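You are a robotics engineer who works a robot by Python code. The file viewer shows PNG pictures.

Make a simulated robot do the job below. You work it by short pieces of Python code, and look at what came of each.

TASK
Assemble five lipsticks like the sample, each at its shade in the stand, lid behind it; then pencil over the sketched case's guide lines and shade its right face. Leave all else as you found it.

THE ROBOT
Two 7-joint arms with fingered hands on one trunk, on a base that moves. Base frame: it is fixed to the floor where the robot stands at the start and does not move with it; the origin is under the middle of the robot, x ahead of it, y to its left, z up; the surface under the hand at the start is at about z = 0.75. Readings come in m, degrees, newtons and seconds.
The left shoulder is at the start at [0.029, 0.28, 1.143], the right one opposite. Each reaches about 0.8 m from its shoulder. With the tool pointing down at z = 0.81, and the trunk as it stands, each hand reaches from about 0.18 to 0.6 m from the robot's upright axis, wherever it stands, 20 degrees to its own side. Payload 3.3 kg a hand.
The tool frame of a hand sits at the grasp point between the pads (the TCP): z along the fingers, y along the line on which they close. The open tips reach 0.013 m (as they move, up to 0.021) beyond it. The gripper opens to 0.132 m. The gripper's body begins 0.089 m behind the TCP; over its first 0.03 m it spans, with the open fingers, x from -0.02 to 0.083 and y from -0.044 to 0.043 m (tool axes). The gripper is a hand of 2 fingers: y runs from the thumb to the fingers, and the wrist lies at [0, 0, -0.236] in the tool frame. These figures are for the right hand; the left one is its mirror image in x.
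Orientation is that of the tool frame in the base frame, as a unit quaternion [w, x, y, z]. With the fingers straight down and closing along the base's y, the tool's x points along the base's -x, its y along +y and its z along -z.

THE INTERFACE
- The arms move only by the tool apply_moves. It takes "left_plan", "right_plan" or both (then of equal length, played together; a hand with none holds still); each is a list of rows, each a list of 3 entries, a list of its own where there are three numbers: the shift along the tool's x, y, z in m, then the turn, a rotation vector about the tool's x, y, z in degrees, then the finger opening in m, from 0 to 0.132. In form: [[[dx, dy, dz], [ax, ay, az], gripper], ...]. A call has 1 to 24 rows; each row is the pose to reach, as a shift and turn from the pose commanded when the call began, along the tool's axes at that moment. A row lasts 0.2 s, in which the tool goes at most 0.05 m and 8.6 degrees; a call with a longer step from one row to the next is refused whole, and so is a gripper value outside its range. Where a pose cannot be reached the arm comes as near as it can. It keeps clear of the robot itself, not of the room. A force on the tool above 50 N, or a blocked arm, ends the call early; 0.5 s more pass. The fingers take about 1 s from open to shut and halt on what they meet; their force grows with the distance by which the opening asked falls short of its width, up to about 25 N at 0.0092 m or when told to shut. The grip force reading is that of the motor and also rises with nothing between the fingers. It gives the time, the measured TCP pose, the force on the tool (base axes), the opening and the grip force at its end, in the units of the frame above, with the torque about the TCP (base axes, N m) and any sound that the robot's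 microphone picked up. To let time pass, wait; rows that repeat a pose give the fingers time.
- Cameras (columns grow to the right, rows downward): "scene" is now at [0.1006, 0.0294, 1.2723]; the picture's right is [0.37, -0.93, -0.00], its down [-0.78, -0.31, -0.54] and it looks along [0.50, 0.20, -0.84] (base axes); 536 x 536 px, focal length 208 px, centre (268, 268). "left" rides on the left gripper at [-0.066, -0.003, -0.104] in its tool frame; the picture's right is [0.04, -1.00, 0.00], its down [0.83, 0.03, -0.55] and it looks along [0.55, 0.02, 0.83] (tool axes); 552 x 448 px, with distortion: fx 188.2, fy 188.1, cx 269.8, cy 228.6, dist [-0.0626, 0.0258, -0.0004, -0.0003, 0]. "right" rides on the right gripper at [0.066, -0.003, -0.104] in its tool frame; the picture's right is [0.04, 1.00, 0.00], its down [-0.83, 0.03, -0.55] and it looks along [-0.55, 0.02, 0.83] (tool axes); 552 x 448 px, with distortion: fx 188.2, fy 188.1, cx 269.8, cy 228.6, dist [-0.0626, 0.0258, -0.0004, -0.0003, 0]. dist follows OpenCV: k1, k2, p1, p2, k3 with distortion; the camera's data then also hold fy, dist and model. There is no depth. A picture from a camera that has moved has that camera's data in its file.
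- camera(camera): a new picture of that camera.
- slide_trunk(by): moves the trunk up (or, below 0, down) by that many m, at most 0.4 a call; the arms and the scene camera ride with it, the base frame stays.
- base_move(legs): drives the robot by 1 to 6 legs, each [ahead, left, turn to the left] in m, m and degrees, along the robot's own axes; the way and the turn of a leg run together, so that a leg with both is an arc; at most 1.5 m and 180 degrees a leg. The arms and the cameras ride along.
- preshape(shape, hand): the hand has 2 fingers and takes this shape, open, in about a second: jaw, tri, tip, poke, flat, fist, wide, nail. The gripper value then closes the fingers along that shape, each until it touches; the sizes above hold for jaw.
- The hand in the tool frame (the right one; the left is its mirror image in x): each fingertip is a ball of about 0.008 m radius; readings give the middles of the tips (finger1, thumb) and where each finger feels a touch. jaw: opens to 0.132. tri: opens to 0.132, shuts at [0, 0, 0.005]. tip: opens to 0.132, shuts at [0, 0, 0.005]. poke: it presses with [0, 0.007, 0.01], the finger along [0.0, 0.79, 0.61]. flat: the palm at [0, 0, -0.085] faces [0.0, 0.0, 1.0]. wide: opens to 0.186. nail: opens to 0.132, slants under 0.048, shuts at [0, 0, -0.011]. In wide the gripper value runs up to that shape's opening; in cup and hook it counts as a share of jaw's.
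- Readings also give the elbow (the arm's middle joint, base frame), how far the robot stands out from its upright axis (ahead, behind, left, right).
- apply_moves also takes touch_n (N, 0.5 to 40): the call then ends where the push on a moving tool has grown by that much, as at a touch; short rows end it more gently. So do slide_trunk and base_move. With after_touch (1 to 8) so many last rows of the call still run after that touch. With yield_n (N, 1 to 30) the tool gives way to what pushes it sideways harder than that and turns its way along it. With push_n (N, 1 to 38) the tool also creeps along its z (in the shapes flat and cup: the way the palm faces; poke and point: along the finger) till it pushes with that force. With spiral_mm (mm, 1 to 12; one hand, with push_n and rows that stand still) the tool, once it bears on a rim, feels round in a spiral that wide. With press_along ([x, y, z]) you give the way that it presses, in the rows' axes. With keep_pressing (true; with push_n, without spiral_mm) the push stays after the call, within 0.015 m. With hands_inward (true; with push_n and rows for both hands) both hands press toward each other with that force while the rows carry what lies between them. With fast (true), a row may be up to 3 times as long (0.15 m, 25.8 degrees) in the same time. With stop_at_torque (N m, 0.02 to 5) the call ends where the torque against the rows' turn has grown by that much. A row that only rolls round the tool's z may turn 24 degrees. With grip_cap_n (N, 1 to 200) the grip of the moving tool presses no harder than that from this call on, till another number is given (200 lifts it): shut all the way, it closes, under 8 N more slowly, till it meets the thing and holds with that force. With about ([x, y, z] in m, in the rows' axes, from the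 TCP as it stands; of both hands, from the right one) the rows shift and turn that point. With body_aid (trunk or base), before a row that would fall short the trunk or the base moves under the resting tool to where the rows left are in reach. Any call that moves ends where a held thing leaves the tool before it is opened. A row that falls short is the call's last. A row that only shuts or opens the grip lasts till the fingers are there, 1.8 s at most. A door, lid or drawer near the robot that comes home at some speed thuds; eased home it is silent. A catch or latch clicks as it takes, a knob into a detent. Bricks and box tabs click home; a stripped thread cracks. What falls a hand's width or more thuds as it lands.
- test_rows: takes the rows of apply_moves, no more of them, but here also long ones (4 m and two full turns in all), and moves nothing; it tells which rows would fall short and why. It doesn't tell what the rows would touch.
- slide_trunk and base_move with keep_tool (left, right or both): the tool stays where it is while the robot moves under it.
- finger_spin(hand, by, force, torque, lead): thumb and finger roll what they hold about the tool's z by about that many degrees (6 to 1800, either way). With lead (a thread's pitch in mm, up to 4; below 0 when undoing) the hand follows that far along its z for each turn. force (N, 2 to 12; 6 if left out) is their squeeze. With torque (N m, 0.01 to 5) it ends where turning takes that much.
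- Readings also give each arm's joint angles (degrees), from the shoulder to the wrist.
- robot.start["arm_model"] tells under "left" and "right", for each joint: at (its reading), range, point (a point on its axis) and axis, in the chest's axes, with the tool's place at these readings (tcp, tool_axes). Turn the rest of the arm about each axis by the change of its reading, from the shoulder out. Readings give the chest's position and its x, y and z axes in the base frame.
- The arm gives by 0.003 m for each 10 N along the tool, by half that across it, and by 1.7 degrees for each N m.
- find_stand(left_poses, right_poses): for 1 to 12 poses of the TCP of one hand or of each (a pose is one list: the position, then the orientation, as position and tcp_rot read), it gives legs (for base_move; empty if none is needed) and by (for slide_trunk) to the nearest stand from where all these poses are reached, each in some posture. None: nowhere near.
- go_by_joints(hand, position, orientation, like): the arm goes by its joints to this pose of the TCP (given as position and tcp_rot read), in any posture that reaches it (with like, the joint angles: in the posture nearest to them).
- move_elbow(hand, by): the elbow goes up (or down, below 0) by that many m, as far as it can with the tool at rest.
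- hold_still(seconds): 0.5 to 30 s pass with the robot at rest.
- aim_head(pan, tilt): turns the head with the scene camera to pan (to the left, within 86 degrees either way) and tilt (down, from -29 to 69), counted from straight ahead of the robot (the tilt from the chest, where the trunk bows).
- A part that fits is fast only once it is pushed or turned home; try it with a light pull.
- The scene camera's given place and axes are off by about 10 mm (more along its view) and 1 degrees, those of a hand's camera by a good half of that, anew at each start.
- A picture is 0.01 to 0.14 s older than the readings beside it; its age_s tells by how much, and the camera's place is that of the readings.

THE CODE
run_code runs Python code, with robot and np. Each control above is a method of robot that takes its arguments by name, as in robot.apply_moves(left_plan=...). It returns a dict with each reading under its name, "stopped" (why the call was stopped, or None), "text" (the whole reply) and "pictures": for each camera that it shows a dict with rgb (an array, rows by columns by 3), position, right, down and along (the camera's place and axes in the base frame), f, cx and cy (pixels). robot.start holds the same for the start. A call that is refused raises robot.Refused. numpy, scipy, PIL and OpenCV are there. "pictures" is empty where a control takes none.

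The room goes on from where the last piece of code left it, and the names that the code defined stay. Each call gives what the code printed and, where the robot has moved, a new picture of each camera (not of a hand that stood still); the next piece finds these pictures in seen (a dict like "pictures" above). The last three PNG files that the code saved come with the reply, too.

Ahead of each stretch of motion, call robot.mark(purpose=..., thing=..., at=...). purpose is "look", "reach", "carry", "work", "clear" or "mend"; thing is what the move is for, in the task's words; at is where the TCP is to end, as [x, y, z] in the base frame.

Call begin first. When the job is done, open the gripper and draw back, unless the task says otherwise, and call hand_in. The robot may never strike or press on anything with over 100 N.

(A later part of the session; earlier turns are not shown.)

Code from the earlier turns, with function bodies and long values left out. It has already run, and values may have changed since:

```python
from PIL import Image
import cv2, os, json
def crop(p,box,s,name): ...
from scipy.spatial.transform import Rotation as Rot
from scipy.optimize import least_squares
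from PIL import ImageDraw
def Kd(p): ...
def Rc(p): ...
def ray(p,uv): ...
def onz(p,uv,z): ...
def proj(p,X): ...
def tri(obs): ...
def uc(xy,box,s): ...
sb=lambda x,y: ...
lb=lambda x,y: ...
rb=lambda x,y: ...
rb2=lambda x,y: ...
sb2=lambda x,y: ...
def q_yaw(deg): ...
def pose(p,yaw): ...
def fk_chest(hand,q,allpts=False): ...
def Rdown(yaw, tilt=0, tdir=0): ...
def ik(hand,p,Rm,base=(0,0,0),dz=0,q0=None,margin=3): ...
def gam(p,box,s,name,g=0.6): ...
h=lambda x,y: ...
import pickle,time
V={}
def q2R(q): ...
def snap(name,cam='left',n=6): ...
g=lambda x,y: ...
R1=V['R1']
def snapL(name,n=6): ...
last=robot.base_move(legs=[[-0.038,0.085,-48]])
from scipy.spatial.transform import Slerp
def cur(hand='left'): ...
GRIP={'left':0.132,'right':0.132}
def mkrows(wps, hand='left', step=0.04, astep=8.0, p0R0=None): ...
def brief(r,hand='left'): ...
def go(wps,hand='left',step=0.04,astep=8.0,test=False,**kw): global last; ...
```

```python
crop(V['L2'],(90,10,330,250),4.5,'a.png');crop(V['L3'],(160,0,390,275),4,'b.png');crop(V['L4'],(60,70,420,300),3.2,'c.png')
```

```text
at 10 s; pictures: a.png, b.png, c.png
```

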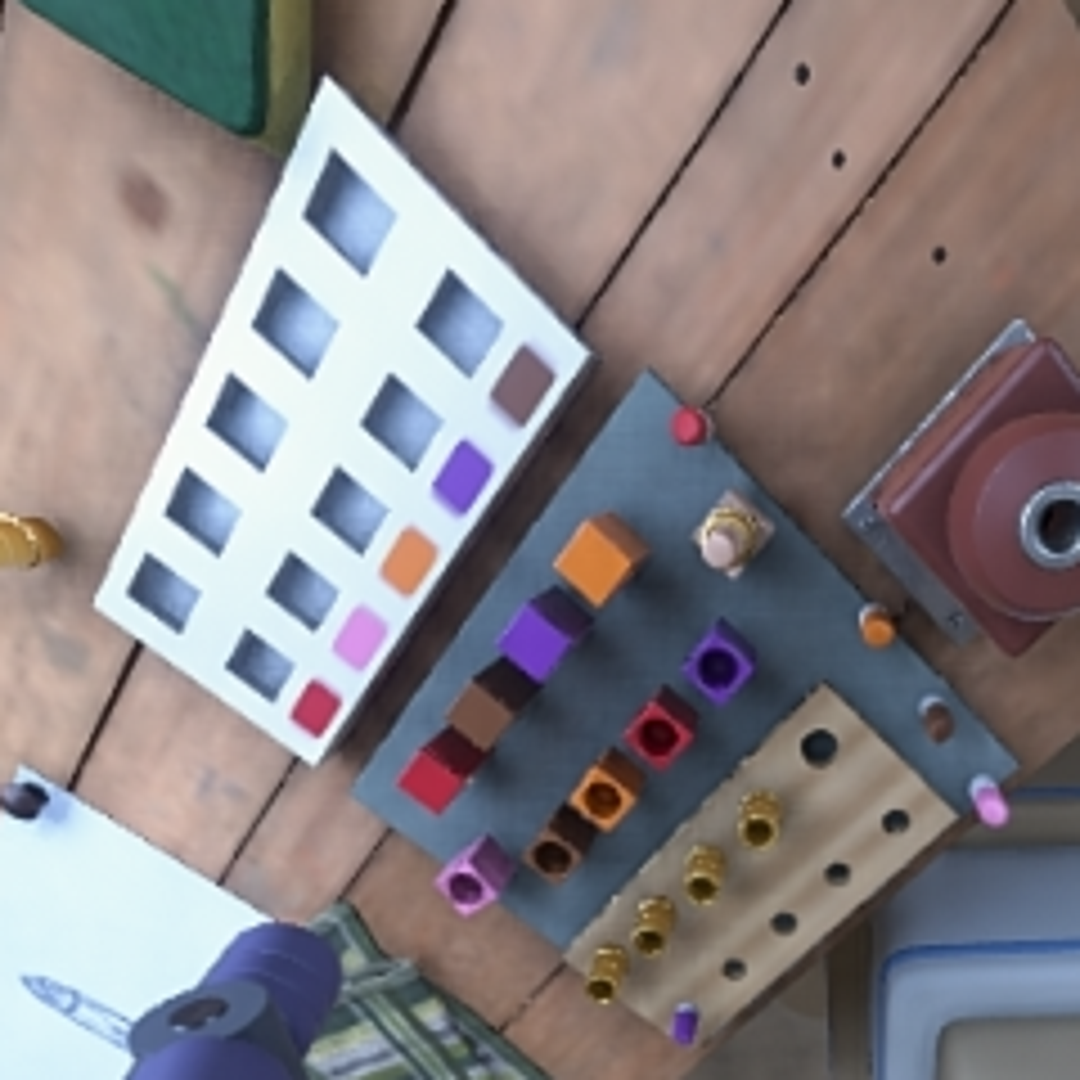

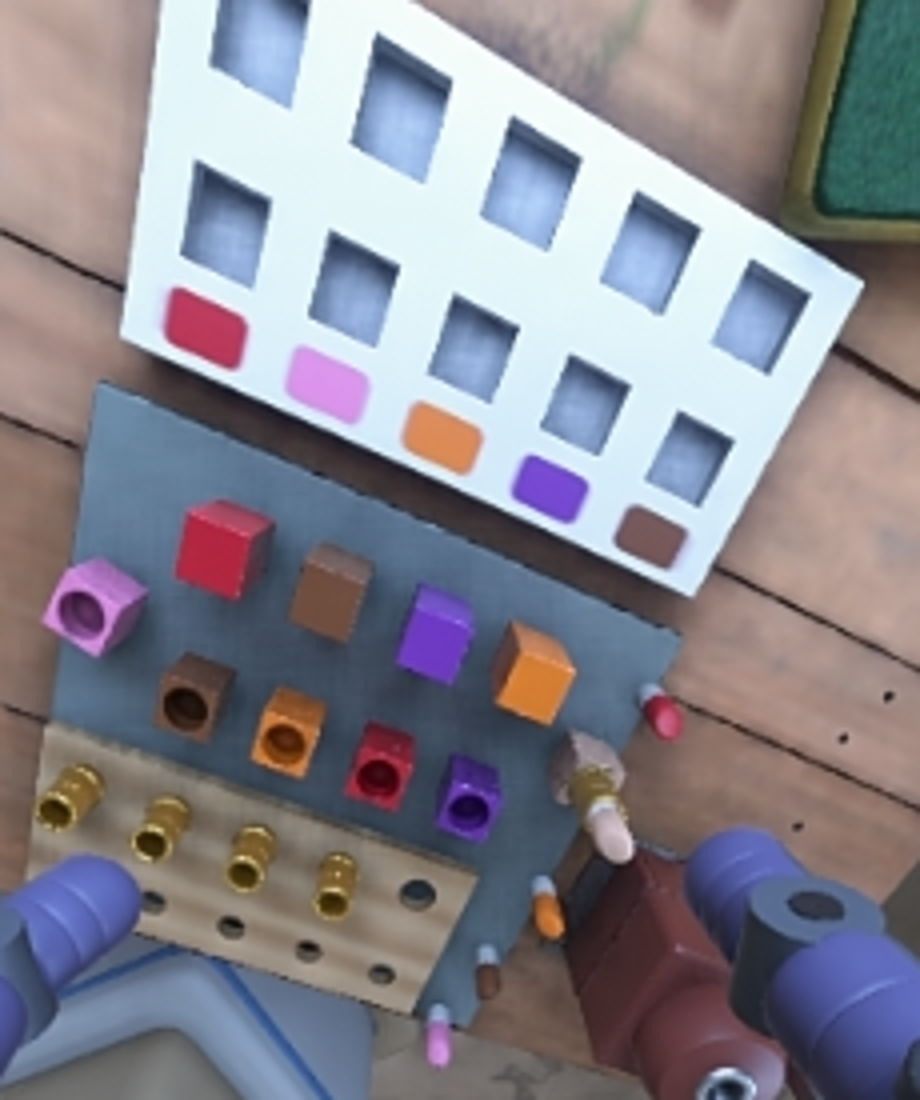

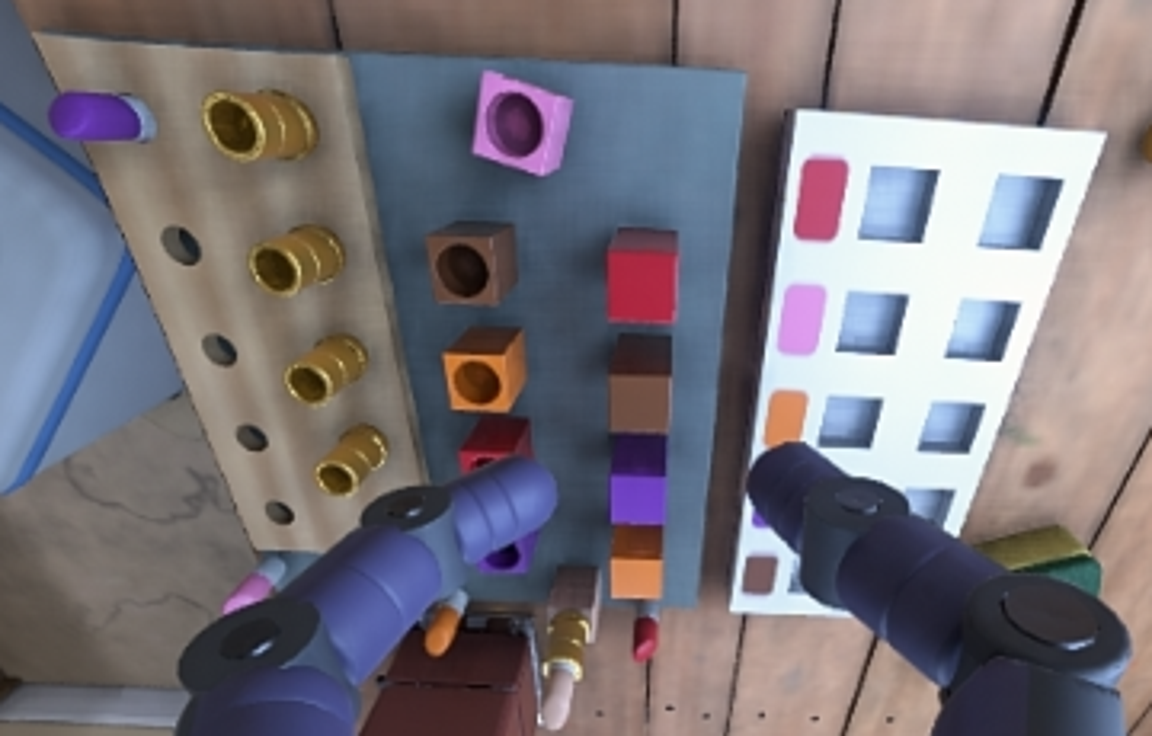

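```python
OBS={
'L2':(((90,10),4.5),dict(sBR=(326,73),sFR=(592,352),sFL=(314,766),sBL=(94,606),wbr=(523,385),wpu=(463,477),wor=(410,561),wpi=(360,637),wre=(316,708),sl5=(819,747),h5=(896,821),h4=(838,874),h3=(784,923),h2=(735,969),mBR=(648,368),mBL=(354,792),rBR=(824,684),sc1=(802,73),sc2=(838,159),sc3=(939,254),bpu=(717,668),bre=(659,736),bor=(603,799),bbr=(552,858),bpi=(465,886))),
'L3':(((160,0),4),dict(sBR=(864,284),sFR=(692,596),sFL=(120,334),wre=(206,328),wpi=(328,384),wor=(442,438),wpu=(550,489),wbr=(650,538),sl5=(417,894),h5=(381,974),h4=(308,951),h3=(231,927),mBR=(682,634),mBL=(100,380),rBR=(477,873),sc1=(888,696),sc2=(843,738),sc3=(797,826),bpi=(82,613),bbr=(186,707),bor=(284,742),bre=(378,776),bpu=(467,808))),
'L4':(((60,70),3.2),dict(sFL=(796,110),sBL=(1106,132),sFR=(731,611),wre=(823,199),wpi=(802,319),wbr=(760,575),h2=(181,245),h3=(219,349),h4=(251,437),h5=(279,512),mBL=(745,73),mBR=(697,606),bpi=(514,124),bbr=(461,271),bor=(477,383))),
'L0':(((270,0),4),dict(sl5=(587,752),h2=(233,866),h3=(333,871),rBR=(673,702),mBL=(146,146),bpi=(200,470),bbr=(337,565),bor=(473,573),bre=(608,581),bpu=(739,589))),
}
DEL={'left':np.zeros(6),'right':np.zeros(6),'scene':np.zeros(6)}
def cal(p,d=None,e=None):
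    if isinstance(p,str): p=V[p]
    d=DEL[p['cam']] if d is None else d
    R0=Rc(p);q=dict(p);q['position']=np.array(p['position'])+R0@d[:3]
    R1=R0@Rot.from_rotvec(d[3:]).as_matrix()
    e=p.get('e') if e is None else e
    if e is not None:
        q['position']=q['position']+e[:3];R1=Rot.from_rotvec(e[3:]).as_matrix()@R1
    q['right'],q['down'],q['along']=R1.T;return q
ob=[(v,k,uc(xy,*OBS[v][0])) for v in OBS for k,xy in OBS[v][1].items()]
names=sorted({k for v,k,u in ob})
X0=np.array([tri([(V[v],u) for v,k2,u in ob if k2==k])[0] for k in names])
def res(x):
    cs={v:cal(v,x[:6]) for v in OBS};X=x[6:].reshape(-1,3)
    return np.r_[np.concatenate([proj(cs[v],X[names.index(k)])[0]-u for v,k,u in ob]),x[:3]/0.005*0.3,x[3:6]/0.01*0.3]
x0=np.r_[np.zeros(6),X0.ravel()];print('rms0',res(x0)[:-6].std())
s=least_squares(res,x0,x_scale=0.001);print('rms',s.fun[:-6].std(),s.x[:3]*1000,np.degrees(s.x[3:6]))
cov=np.linalg.inv(s.jac.T@s.jac)*s.fun[:-6].var();print('sd',np.sqrt(np.diag(cov))[:6]*1000)
PT={k:X for k,X in zip(names,s.x[6:].reshape(-1,3))}
for k in names: print(k,PT[k])
for v in OBS: 
    rr=np.array([s.fun[2*i:2*i+2] for i,o in enumerate(ob) if o[0]==v]);print(v,rr.mean(0),rr.std(0))
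DEL['left']=s.x[:6].copy()
```

```text
rms0 1.4086424424906183
rms 0.2906362986986286 [ 5.6707 10.1236 -7.7782] [ 0.5206 -0.1836 -0.0075]
sd [0.3493 2.49   3.8396 1.7164 0.8953 1.1055]
bbr [0.3997 0.0763 0.806 ]
bor [0.397  0.0384 0.8058]
bpi [0.4233 0.1156 0.8057]
bpu [ 0.3911 -0.0368  0.8061]
bre [0.3941 0.0005 0.8062]
h2 [0.293  0.0854 0.783 ]
h3 [0.2899 0.0475 0.7826]
h4 [0.2875 0.0094 0.7832]
h5 [ 0.2847 -0.0284  0.7831]
mBL [0.4921 0.1277 0.7713]
mBR [ 0.4746 -0.1002  0.7704]
rBR [ 0.3512 -0.0552  0.7817]
sBL [0.6051 0.1094 0.7871]
sBR [ 0.5885 -0.0997  0.7886]
sFL [0.5068 0.1169 0.7863]
sFR [ 0.4904 -0.0923  0.7839]
sc1 [ 0.4798 -0.1982  0.7656]
sc2 [ 0.4574 -0.1902  0.7653]
sc3 [ 0.4133 -0.1943  0.7644]
sl5 [ 0.3343 -0.0323  0.7824]
wbr [ 0.5037 -0.0683  0.7858]
wor [0.5099 0.0111 0.7876]
wpi [0.5135 0.0514 0.7856]
wpu [ 0.5067 -0.0286  0.7883]
wre [0.5168 0.0913 0.7862]
L2 [ 0.0928 -0.1365] [0.2315 0.1945]
L3 [-0.2626  0.1852] [0.1791 0.3462]
L4 [0.1564 0.0011] [0.2357 0.1874]
L0 [ 0.0825 -0.0778] [0.2014 0.3513]
at 10 s; pictures: none, as the robot has not moved
```

```python
V['L4']['tips']=np.array(last['left_fingertips']);V['L1']['tips']=V['L0']['tips']=V['L2']['tips']=np.array(robot.start['left_fingertips'])
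def snapL(name,n=6):
    p=snap(name,'left',n);p['tcp']=(np.array(last['left_position']),last['left_tcp_rot']);p['tips']=np.array(last['left_fingertips']);p['w']=last['left_gripper_width'];return p
for v in ['L0','L1','L2','L3','L4']:
    p=V[v];Rt=q2R(p['tcp'][1]);print(v,Rt.T@(p['position']-p['tcp'][0]),np.degrees(Rot.from_matrix(Rt.T@Rc(p)).as_rotvec()))
def zoom(p,box,s,name,curves=[],pts=[],g=1.0,grid=0):
    if isinstance(p,str): p=cal(p)
    a=p.get('f32',p['rgb']);a=(255*(np.clip(a,0,255)/255.)**g).astype(np.uint8)
    box=tuple(int(b) for b in box)
    im=Image.fromarray(a).crop(box);im=im.resize((int(im.width*s),int(im.height*s)),Image.BICUBIC);d=ImageDraw.Draw(im)
    T=lambda u:[((x-box[0]+.5)*s-.5,(y-box[1]+.5)*s-.5) for x,y in u]
    for c in curves: d.line(T(proj(p,c)),fill=(0,255,0),width=1)
    for u in pts:
        for x,y in T(np.array(u).reshape(-1,2)): d.ellipse([x-1.5,y-1.5,x+1.5,y+1.5],fill=(255,255,0))
    if name: im.save(name)
    return im
def ballc(p,c,r):
    v=c-p['position'];D=np.linalg.norm(v);v=v/D;a=np.cross(v,[1,0.3,0.2]);a/=np.linalg.norm(a);b=np.cross(v,a)
    t=np.linspace(0,2*np.pi,60);rr=r*np.sqrt(1-(r/D)**2)
    return c-v*r*r/D+rr*(np.outer(np.cos(t),a)+np.outer(np.sin(t),b))
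def tipsW(p): return p['tcp'][0]+p['tips']@q2R(p['tcp'][1]).T
def stack(ims,name,horiz=True):
    W=sum(i.width for i in ims) if horiz else max(i.width for i in ims);H=max(i.height for i in ims) if horiz else sum(i.height for i in ims)
    o=Image.new('RGB',(W,H));k=0
    for i in ims:
        o.paste(i,(k,0) if horiz else (0,k));k+=i.width if horiz else i.height
    o.save(name);return o
ims=[]
for v,boxes in [('L1',[(125,200,185,260),(350,195,410,255)]),('L4',[(190,200,250,260),(280,195,340,255)])]:
    p=cal(v,np.zeros(6))
    ims.append(stack([zoom(p,b,9,None,[ballc(p,c,0.008) for c in tipsW(p)],g=0.7) for b in boxes],'t.png'))
stack(ims,'a.png',False);os.remove('t.png')
```

```text
L0 [-0.0673 -0.0022 -0.1052] [-26.7342  25.6747 -84.9107]
L1 [-0.0658 -0.0029 -0.1041] [-26.5855  25.6314 -85.0102]
L2 [-0.0662 -0.0037 -0.1057] [-26.6553  25.6528 -84.9928]
L3 [-0.0671 -0.0044 -0.104 ] [-26.5024  25.6411 -85.0835]
L4 [-0.0665 -0.0023 -0.1044] [-26.6364  25.5887 -84.9953]
at 10 s; pictures: a.png
```

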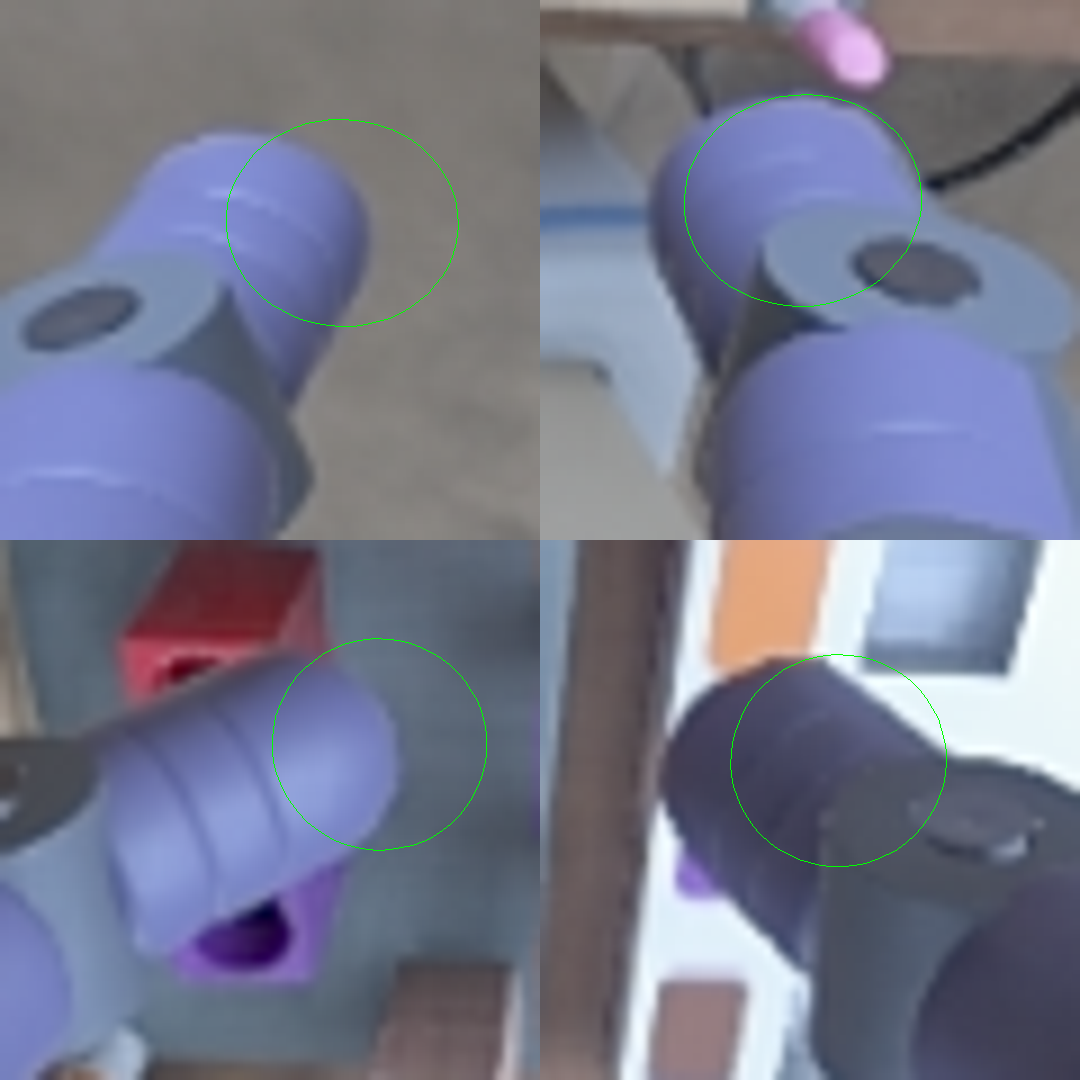

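```python
from scipy.ndimage import map_coordinates,gaussian_filter
def edges(p,uv,nrm,w=2.5,thr=6,sign=0):
    img=p.get('f32',p['rgb']).astype(np.float32)
    ts=np.arange(-w-1,w+1.01,0.25);tan=np.c_[-nrm[:,1],nrm[:,0]]
    prof=0
    for o in (-0.6,0,0.6):
        XY=uv[:,None,:]+ts[None,:,None]*nrm[:,None,:]+o*tan[:,None,:]
        prof=prof+np.stack([map_coordinates(img[...,c],[XY[...,1],XY[...,0]],order=1,mode='nearest') for c in range(3)],-1)/3
    prof=gaussian_filter(prof,(0,2,0),mode='nearest');gr=np.gradient(prof,0.25,axis=1)
    gm=np.linalg.norm(gr,axis=2)/np.sqrt(3)
    if sign: gm=np.maximum(sign*gr.mean(2),0)
    gm[:,:3]=0;gm[:,-3:]=0
    i=np.clip(gm.argmax(1),1,len(ts)-2);a=np.arange(len(uv))
    y0,y1,y2=gm[a,i-1],gm[a,i],gm[a,i+1];t=ts[i]+0.25*0.5*(y0-y2)/np.minimum(y0-2*y1+y2,-1e-6)
    H,W=img.shape[:2]
    ok=(y1>thr)&(np.abs(t)<w)&(uv[:,0]>3)&(uv[:,0]<W-4)&(uv[:,1]>3)&(uv[:,1]<H-4)&(y0>0)&(y2>0)
    return uv+t[:,None]*nrm,ok
def pn(p,X,T):
    u=proj(p,X);d=proj(p,X+T*1e-4)-u;d/=np.linalg.norm(d,axis=1)[:,None];return u,np.c_[d[:,1],-d[:,0]]
def rect(x,y,z,a,b,yaw,n=5,m=0.75):
    t=np.linspace(-m,m,n);X=[];T=[]
    for (cx,cy),(dx,dy) in [((1,0),(0,1)),((0,1),(-1,0)),((-1,0),(0,-1)),((0,-1),(1,0))]:
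        X.append(np.c_[(cx+dx*t)*a/2,(cy+dy*t)*b/2,0*t]);T.append(np.tile([dx,dy,0.],(n,1)))
    c,s_=np.cos(np.radians(yaw)),np.sin(np.radians(yaw));Rz=np.array([[c,-s_,0],[s_,c,0],[0,0,1]])
    return np.vstack(X)@Rz.T+[x,y,z],np.vstack(T)@Rz.T
def rectc(x,y,z,a,b,yaw): 
    X=rect(x,y,z,a,b,yaw,5,1.0)[0];return X
def circ(x,y,z,r,n=16):
    t=np.arange(n)*2*np.pi/n;return np.c_[x+r*np.cos(t),y+r*np.sin(t),z+0*t],np.c_[-np.sin(t),np.cos(t),0*t]
def circc(x,y,z,r): X=circ(x,y,z,r,40)[0];return np.vstack([X,X[:1]])
MT=np.mean([q2R(V[v]['tcp'][1]).T@(V[v]['position']-V[v]['tcp'][0]) for v in ['L0','L1','L2','L3','L4']],0)
MR=Rot.from_matrix([q2R(V[v]['tcp'][1]).T@Rc(V[v]) for v in ['L0','L1','L2','L3','L4']]).mean().as_matrix()
def tcpcam(p):
    if isinstance(p,str): p=V[p]
    Rt=Rc(p)@MR.T;return np.array(p['position'])-Rt@MT,Rt
for v in ['L0','L1','L2','L3','L4']: print(v,tcpcam(v)[0],V[v]['tcp'][0])
def tipsW(p): 
    t,Rt=tcpcam(p);return t+p['tips']@Rt.T
d0=np.array([0.0057,0.0010,0.0030,0.009,-0.003,0])
DEL['left']=d0
# stand frame from manual points
def standmodel(s):
    x,y,z,yaw,pitch,gap,wf,wb=s[:8];c,sn=np.cos(np.radians(yaw)),np.sin(np.radians(yaw));out=[]
    for row in (0,1):
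        for i in range(5):
            dx,dy=row*gap,(i-2)*pitch;out.append((x+c*dx-sn*dy,y+sn*dx+c*dy,z,(wf,wb)[row],(wf,wb)[row],yaw))
    return out
def res2(x):
    d=np.r_[x[:6]];r=res(x);return np.r_[r[:-6],(PTz(x)-0.7535)/0.0002]
PTz=lambda x:np.mean([x[6:].reshape(-1,3)[names.index(k),2] for k in('sc1','sc2','sc3')])
s=least_squares(res2,s.x,x_scale=0.001);print(s.x[:6]*1000);DEL['left']=s.x[:6].copy()
PT={k:X for k,X in zip(names,s.x[6:].reshape(-1,3))}
p=cal('L3');zs=PT['sFL'][2]
cs=onz(p,[uc(a,(160,0),4) for a in [(196,160),(271,200),(252,289),(181,252),(680,410),(733,436),(698,506),(648,481),(756,261),(809,293),(769,375),(714,344)]],zs);print(cs)
ims=[]
for v,boxes in [('L1',[(125,200,185,260),(350,195,410,255)]),('L4',[(190,200,250,260),(280,195,340,255)])]:
    p=cal(v)
    ims.append(stack([zoom(p,b,9,None,[ballc(p,c,0.008) for c in tipsW(V[v])],g=0.7) for b in boxes],'t.png'))
stack(ims,'a.png',False);os.remove('t.png')
```

```text
L0 [0.3706 0.1742 0.908 ] [0.3701 0.1732 0.9073]
L1 [0.3699 0.1737 1.0364] [0.3706 0.1736 1.037 ]
L2 [ 0.3757 -0.0682  1.0377] [ 0.3764 -0.0681  1.0366]
L3 [ 0.4481 -0.0016  0.9621] [ 0.447  -0.0004  0.9629]
L4 [0.461  0.0513 0.8895] [0.4619 0.0514 0.8898]
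[ 5.8949  4.572   1.3329 10.789  -3.4071 -1.079 ]
[[ 0.5544  0.0991  0.7756]
 [ 0.5526  0.077   0.7756]
 [ 0.5306  0.0787  0.7756]
 [ 0.5329  0.1007  0.7756]
 [ 0.542  -0.0613  0.7756]
 [ 0.541  -0.0816  0.7756]
 [ 0.5183 -0.0802  0.7756]
 [ 0.5198 -0.0602  0.7756]
 [ 0.5838 -0.0659  0.7756]
 [ 0.5822 -0.0855  0.7756]
 [ 0.5598 -0.0844  0.7756]
 [ 0.5615 -0.0635  0.7756]]
at 10 s; pictures: a.png
```

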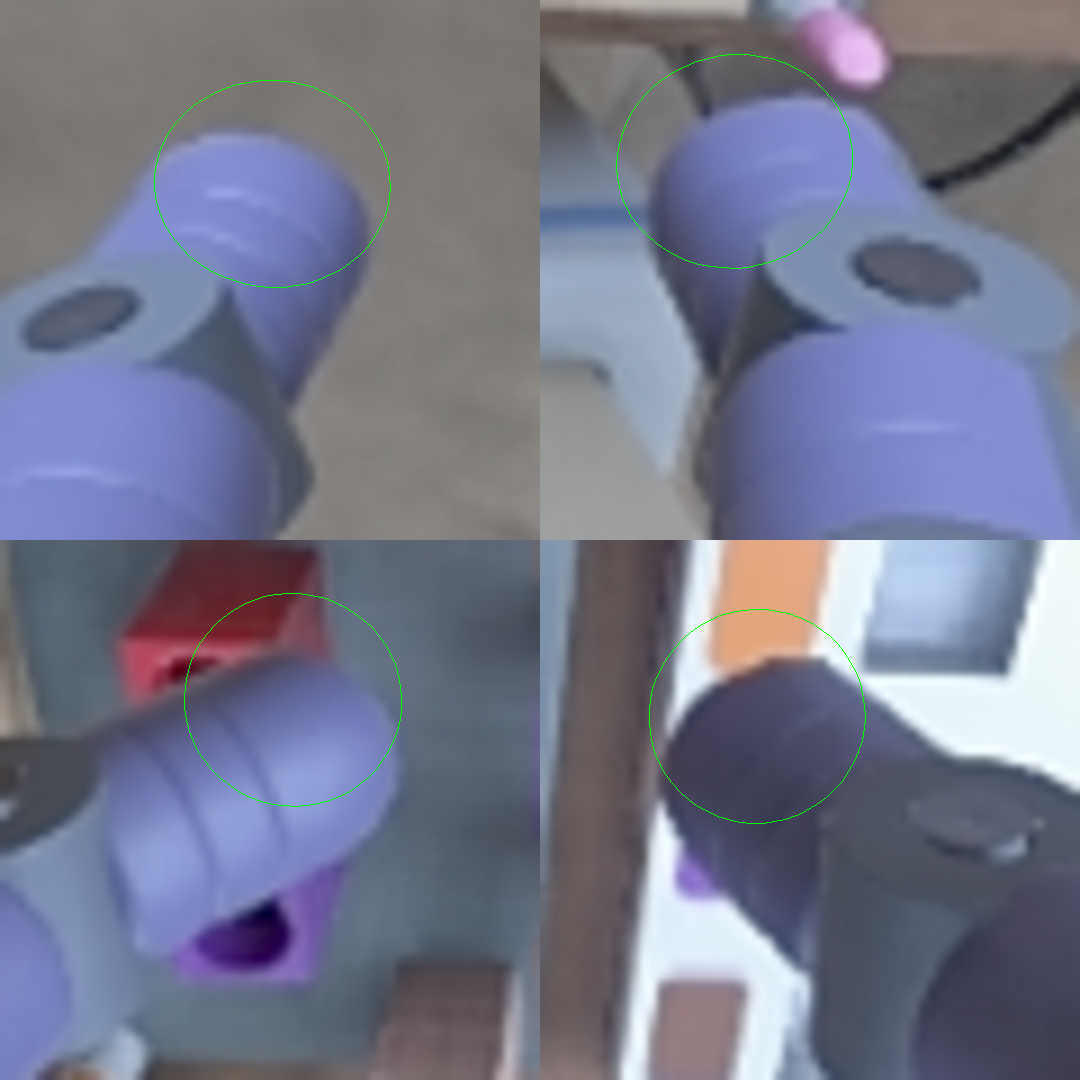

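```python
def res2(x): return np.r_[res(x)[:-6],(PTz(x)-0.7495)/0.0002]
s=least_squares(res2,s.x,x_scale=0.001);DEL['left']=s.x[:6].copy();print(s.x[:6]*1000)
PT={k:X for k,X in zip(names,s.x[6:].reshape(-1,3))}
def prep(v):
    p=V[v]
    if 'pos_raw' not in p:
        p['pos_raw']=np.array(p['position']);t,Rt=tcpcam(p);p['position']=p['pos_raw']+0.5*(p['tcp'][0]-t)
for v in ['L0','L1','L2','L3','L4']: prep(v)
COL=['pi','br','or','re','pu']
PAR=dict(sx=0.530,sy=0.0095,sz=0.7715,syaw=-4.5,pitch=0.040,gap=0.0415,wf=0.0218,wb=0.0218,zb=PT['bbr'][2],wbase=0.020,rb=0.0072,zr=PT['h2'][2],rh=0.0058,rs5=0.0075,zl=0.803,wl=0.020)
for c in COL: PAR['bx'+c],PAR['by'+c]=PT['b'+c][:2];PAR['ba'+c]=-4.5
PAR['bapi']=-19
for k in ['h2','h3','h4','h5','sl5']: PAR[k+'x'],PAR[k+'y']=PT[k][:2]
lids={'re':((215,562),(432,781)),'br':((325,604),(480,722)),'pu':((431,649),(535,645)),'or':((529,686),(594,568))}
for c,(a,b) in lids.items():
    X,e=tri([(cal('L3'),uc(a,(160,0),4)),(cal('L2'),uc(b,(90,10),4.5))]);print(c,X,e);PAR['lx'+c],PAR['ly'+c]=X[:2];PAR['la'+c]=-4.5;PAR['zl']=X[2]
def shapes(Q):
    o={}
    for i,m in enumerate(standmodel([Q[k] for k in('sx','sy','sz','syaw','pitch','gap','wf','wb')])): o['s%d'%i]=('r',m)
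    for c in COL:
        o['bq'+c]=('r',(Q['bx'+c],Q['by'+c],Q['zb'],Q['wbase'],Q['wbase'],Q['ba'+c]));o['bc'+c]=('c',(Q['bx'+c],Q['by'+c],Q['zb'],Q['rb']))
    for c in lids: o['l'+c]=('r',(Q['lx'+c],Q['ly'+c],Q['zl'],Q['wl'],Q['wl'],Q['la'+c]))
    for k in ['h2','h3','h4','h5']: o[k]=('c',(Q[k+'x'],Q[k+'y'],Q['zr'],Q['rh']))
    o['sl5']=('c',(Q['sl5x'],Q['sl5y'],Q['zr'],Q['rs5']))
    return o
def samp(sh): return rect(*sh[1]) if sh[0]=='r' else circ(*sh[1])
def outl(sh): return rectc(*sh[1]) if sh[0]=='r' else circc(*sh[1])
sh=shapes(PAR)
zoom('L3',(160,0,390,275),4,'b.png',[outl(x) for x in sh.values()]);zoom('L4',(60,70,420,300),3.2,'c.png',[outl(x) for x in sh.values()]);
```

```text
[ 5.9325  2.4665  4.6245 11.0577 -3.4572 -1.2524]
re [0.4565 0.0692 0.8084] [0.4, 0.3]
br [0.4533 0.034  0.8083] [0.6, 0.5]
pu [ 0.4504 -0.0037  0.8065] [0.3, 0.2]
or [ 0.4478 -0.0398  0.8033] [0.1, 0.1]
at 10 s; pictures: b.png, c.png
```

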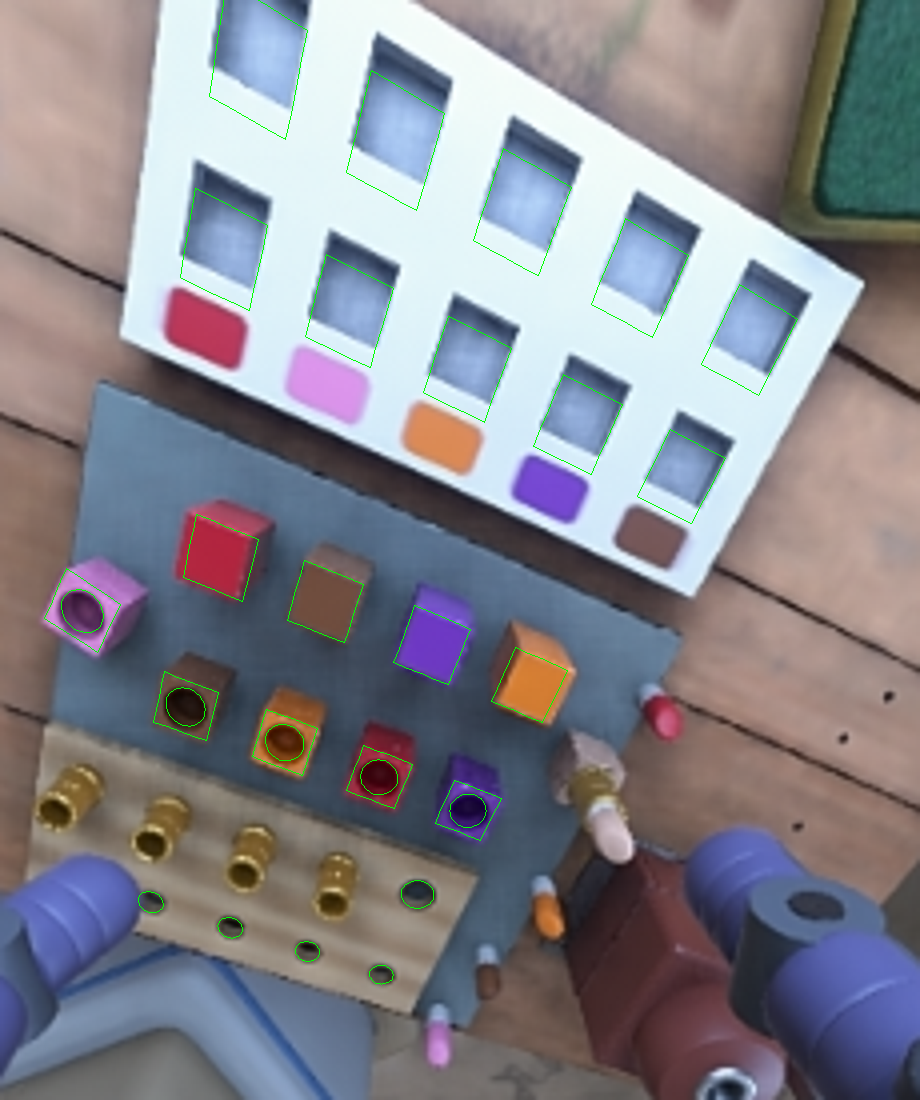

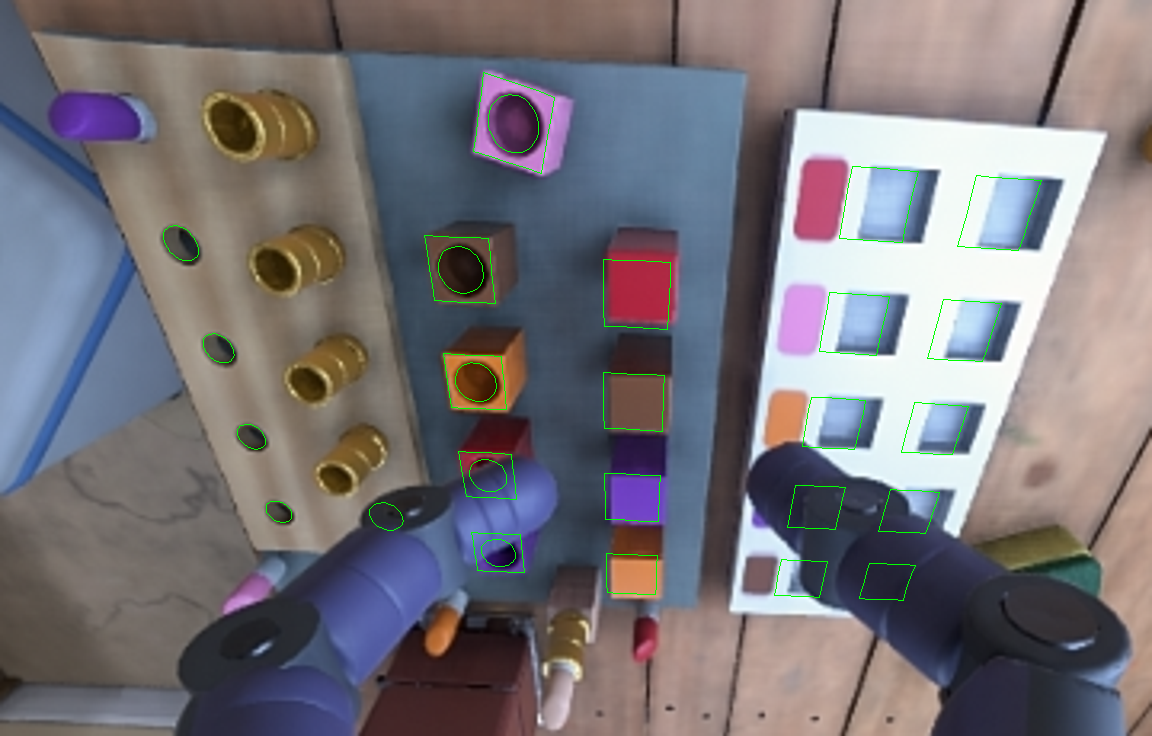

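```python
PAR['sx']=0.5362
for c in lids: PAR['lx'+c]+=0.0012
USE={'L0':['bq'+c for c in COL]+['bc'+c for c in COL]+['l'+c for c in lids]+['h2','h3','sl5'],
'L1':['s%d'%i for i in range(5)]+['bq'+c for c in COL]+['bc'+c for c in COL]+['l'+c for c in lids]+['h2','h3','h4','h5','sl5'],
'L2':list(sh),'L3':[k for k in sh if k!='h2'],
'L4':['s4','s3','s2','s9','s8','s7','bqpi','bcpi','bqbr','bcbr','bqor','bcor','lre','lbr','lpu','lor','h2','h3','h4','h5']}
EV={v:np.zeros(6) for v in USE}
def edgeBA(USE,PAR,shapes,free,iters=(2.5,1.5,1.2),fitcam=True,extra=None,sp=0.0004,sa=0.0015):
    vs=list(USE)
    for v in vs: EV.setdefault(v,np.zeros(6))
    for w in iters:
        sh=shapes(PAR);D={}
        for v in vs:
            p=cal(v,None,EV[v]);XT=[samp(sh[k]) for k in USE[v]];X=np.vstack([a for a,b in XT]);T=np.vstack([b for a,b in XT])
            u,n=pn(p,X,T);e,ok=edges(p,u,n,w);D[v]=(e,n,ok)
        def f(x):
            Q=dict(PAR);Q.update(zip(free,x[6+6*len(vs):]));sh=shapes(Q);SM={k:samp(sh[k])[0] for k in {k for v in vs for k in USE[v]}};out=[]
            for i,v in enumerate(vs):
                p=cal(v,x[:6],x[6+6*i:12+6*i]);e,n,ok=D[v]
                r_=(((proj(p,np.vstack([SM[k] for k in USE[v]]))-e)*n).sum(1))[ok]/0.3
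                out.append(np.sign(r_)*np.sqrt(np.log1p(r_*r_))*0.5)
            ee=x[6:6+6*len(vs)].reshape(-1,6)
            return np.r_[np.concatenate(out),(ee[:,:3]/sp).ravel(),(ee[:,3:]/sa).ravel(),(x[:6]-DEL['left'])/(0.003 if fitcam else 1e-6),extra(Q,x[:6]) if extra else []]
        x0=np.r_[DEL['left'],np.concatenate([EV[v] for v in vs]),[PAR[k] for k in free]]
        sc=np.r_[np.full(6+6*len(vs),0.001),[1 if ('yaw' in k or k[1:2]=='a') else 0.001 for k in free]]
        s=least_squares(f,x0,x_scale=sc,max_nfev=15)
        DEL['left']=s.x[:6].copy()
        for i,v in enumerate(vs): EV[v]=s.x[6+6*i:12+6*i].copy()
        PAR.update(zip(free,s.x[6+6*len(vs):]))
        print('w',w,'cost',round(s.cost,1),'n',sum(D[v][2].sum() for v in vs),'del',s.x[:6]*1000)
    for v in vs: V[v]['e']=EV[v]
    return s
zr0=PAR['zr']
t0=time.time()
s=edgeBA(USE,PAR,shapes,list(PAR),extra=lambda Q,d:[(Q['zr']-zr0)/0.0003]);print(time.time()-t0)
print('sd',np.sqrt(np.diag(np.linalg.inv(s.jac.T@s.jac)))[:6]*1000)
for v in EV: print(v,EV[v]*1000)
print({k:round(float(v),4) for k,v in PAR.items()})
sh=shapes(PAR)
zoom('L3',(160,0,390,275),4,'b.png',[outl(x) for x in sh.values()]);zoom('L4',(60,70,420,300),3.2,'c.png',[outl(x) for x in sh.values()]);
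```

```text
w 2.5 cost 166.4 n 2069 del [ 4.7793 -0.1332  4.3492  4.0326 -1.393   1.712 ]
w 1.5 cost 79.3 n 1993 del [ 4.6413 -0.7463  4.5008  1.8733 -1.4236  2.4655]
w 1.2 cost 67.9 n 2035 del [ 4.6269 -0.8962  4.5515  1.3177 -1.5133  2.7073]
10.604438543319702
sd [0.388  0.5895 0.6877 1.4792 1.3429 1.7503]
L0 [ 0.0073  0.0629 -0.0701  0.1997 -0.1902  0.8313]
L1 [-0.04   -0.1576 -0.0155 -0.1853  0.2038 -0.1728]
L2 [-0.1278 -0.0057  0.1861 -0.1264  0.31    0.7727]
L3 [ 0.1874  0.2435 -0.158   0.8693 -0.1236 -0.5836]
L4 [-0.0265 -0.1429  0.056  -0.4195 -0.4803 -0.9033]
{'sx': 0.5357, 'sy': 0.0101, 'sz': 0.7708, 'syaw': -4.6541, 'pitch': 0.0399, 'gap': 0.0419, 'wf': 0.0224, 'wb': 0.0225, 'zb': 0.791, 'wbase': 0.0211, 'rb': 0.0081, 'zr': 0.7683, 'rh': 0.0064, 'rs5': 0.0084, 'zl': 0.8038, 'wl': 0.0206, 'bxpi': 0.4233, 'bypi': 0.1163, 'bapi': -19.585, 'bxbr': 0.4002, 'bybr': 0.0771, 'babr': -4.3691, 'bxor': 0.3971, 'byor': 0.0394, 'baor': -5.0011, 'bxre': 0.394, 'byre': 0.0016, 'bare': -5.3334, 'bxpu': 0.391, 'bypu': -0.0362, 'bapu': -4.1787, 'h2x': 0.2937, 'h2y': 0.0859, 'h3x': 0.2907, 'h3y': 0.0482, 'h4x': 0.2877, 'h4y': 0.0103, 'h5x': 0.2846, 'h5y': -0.0274, 'sl5x': 0.334, 'sl5y': -0.0313, 'lxre': 0.4571, 'lyre': 0.0724, 'lare': -3.8468, 'lxbr': 0.4539, 'lybr': 0.0347, 'labr': -3.6822, 'lxpu': 0.4517, 'lypu': -0.0032, 'lapu': -4.5903, 'lxor': 0.4486, 'lyor': -0.0409, 'laor': -4.1751}
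at 10 s; pictures: b.png, c.png
```

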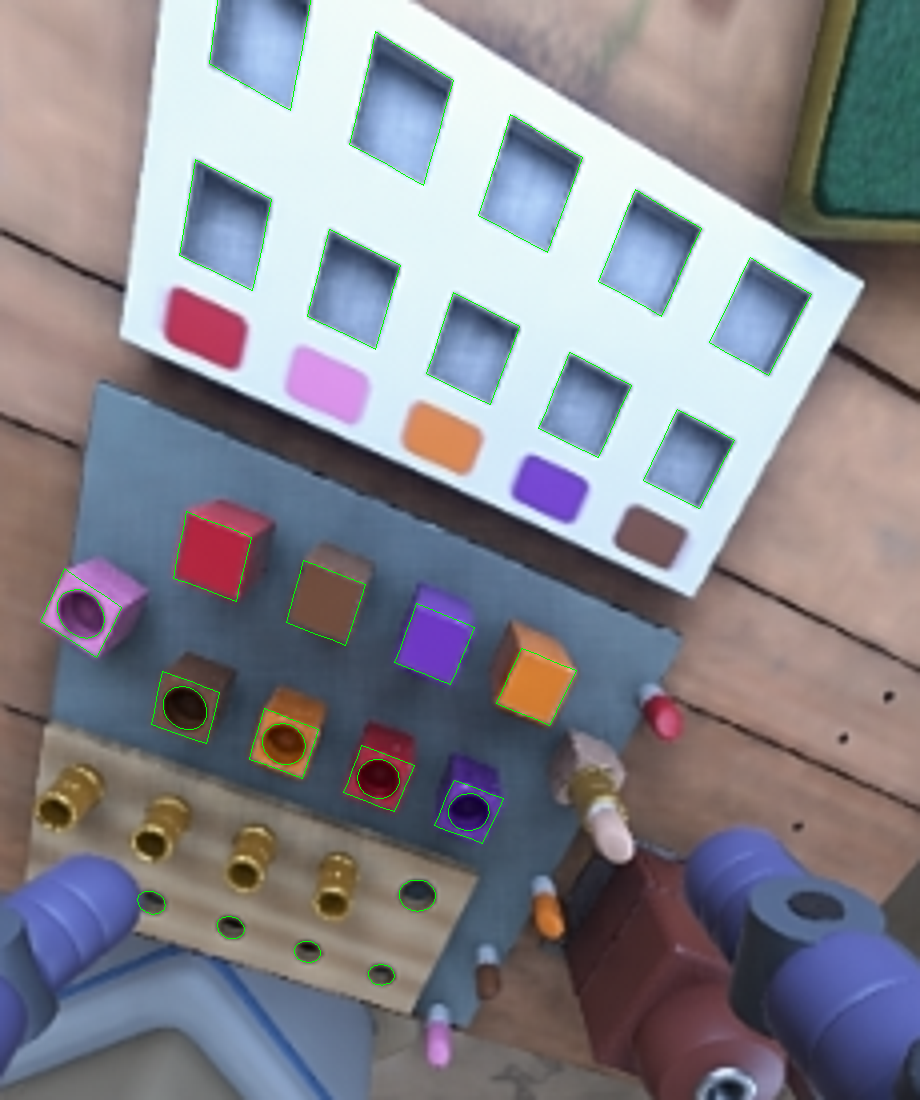

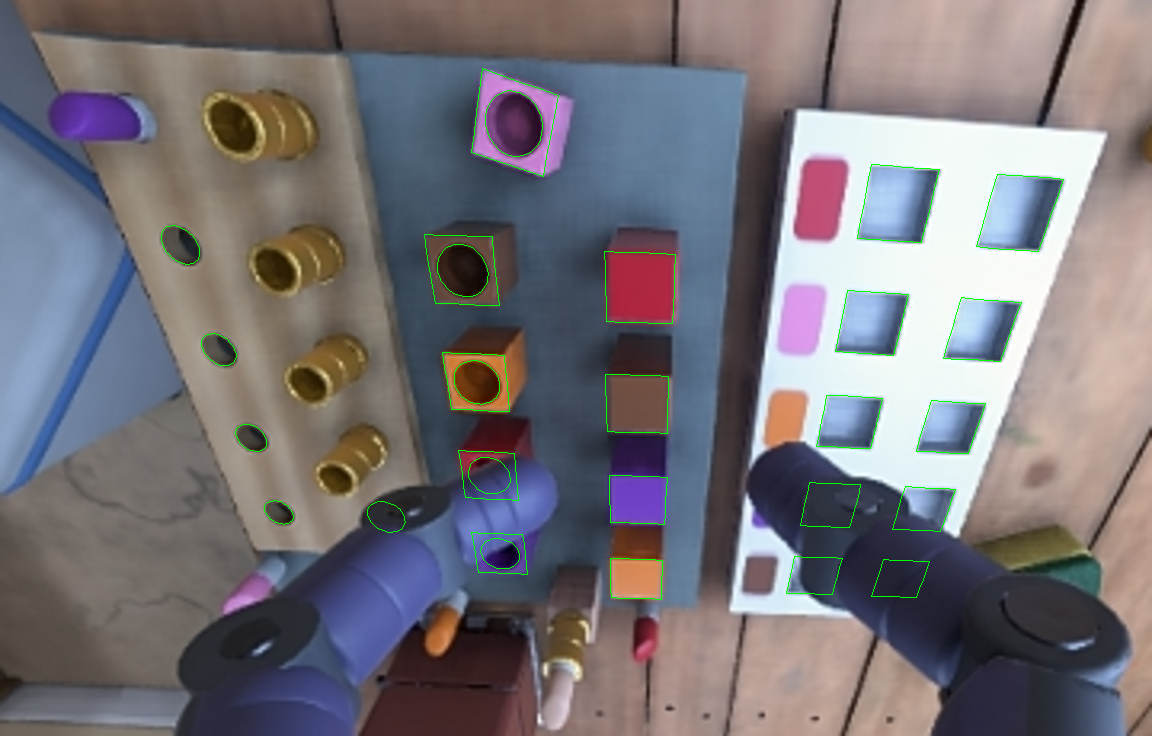

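```python
def around(v,X,half,s,curves=[],g=0.8):
    p=cal(v) if isinstance(v,str) else v
    u=proj(p,X)[0];return zoom(p,(round(u[0]-half),round(u[1]-half),round(u[0]+half),round(u[1]+half)),s,None,curves,g=g)
Xs=np.array([0.41,-0.083,0.80])
stack([stack([around(v,Xs,40,6.5) for v in ['L0','L1']],'a.png'),stack([around(v,Xs,40,6.5) for v in ['L3','L4']],'a.png')],'a.png',False)
stack([stack([around('L4',[0.635,0.108,0.77],35,7.5),around('L2',[0.635,0.108,0.77],35,7.5)],'b.png'),stack([around('R1',[0.635,0.108,0.77],20,13),around('L4',[0.347,0.12,0.78],35,7.5)],'b.png')],'b.png',False)
ims=[]
for v,boxes in [('L1',[(125,200,185,260),(350,195,410,255)]),('L4',[(190,200,250,260),(280,195,340,255)])]:
    p=cal(v)
    ims.append(stack([zoom(p,b,8,None,[ballc(p,c,0.008) for c in tipsW(V[v])],g=0.7) for b in boxes],'c.png'))
stack(ims,'c.png',False);
```

```text
at 10 s; pictures: a.png, b.png, c.png
```

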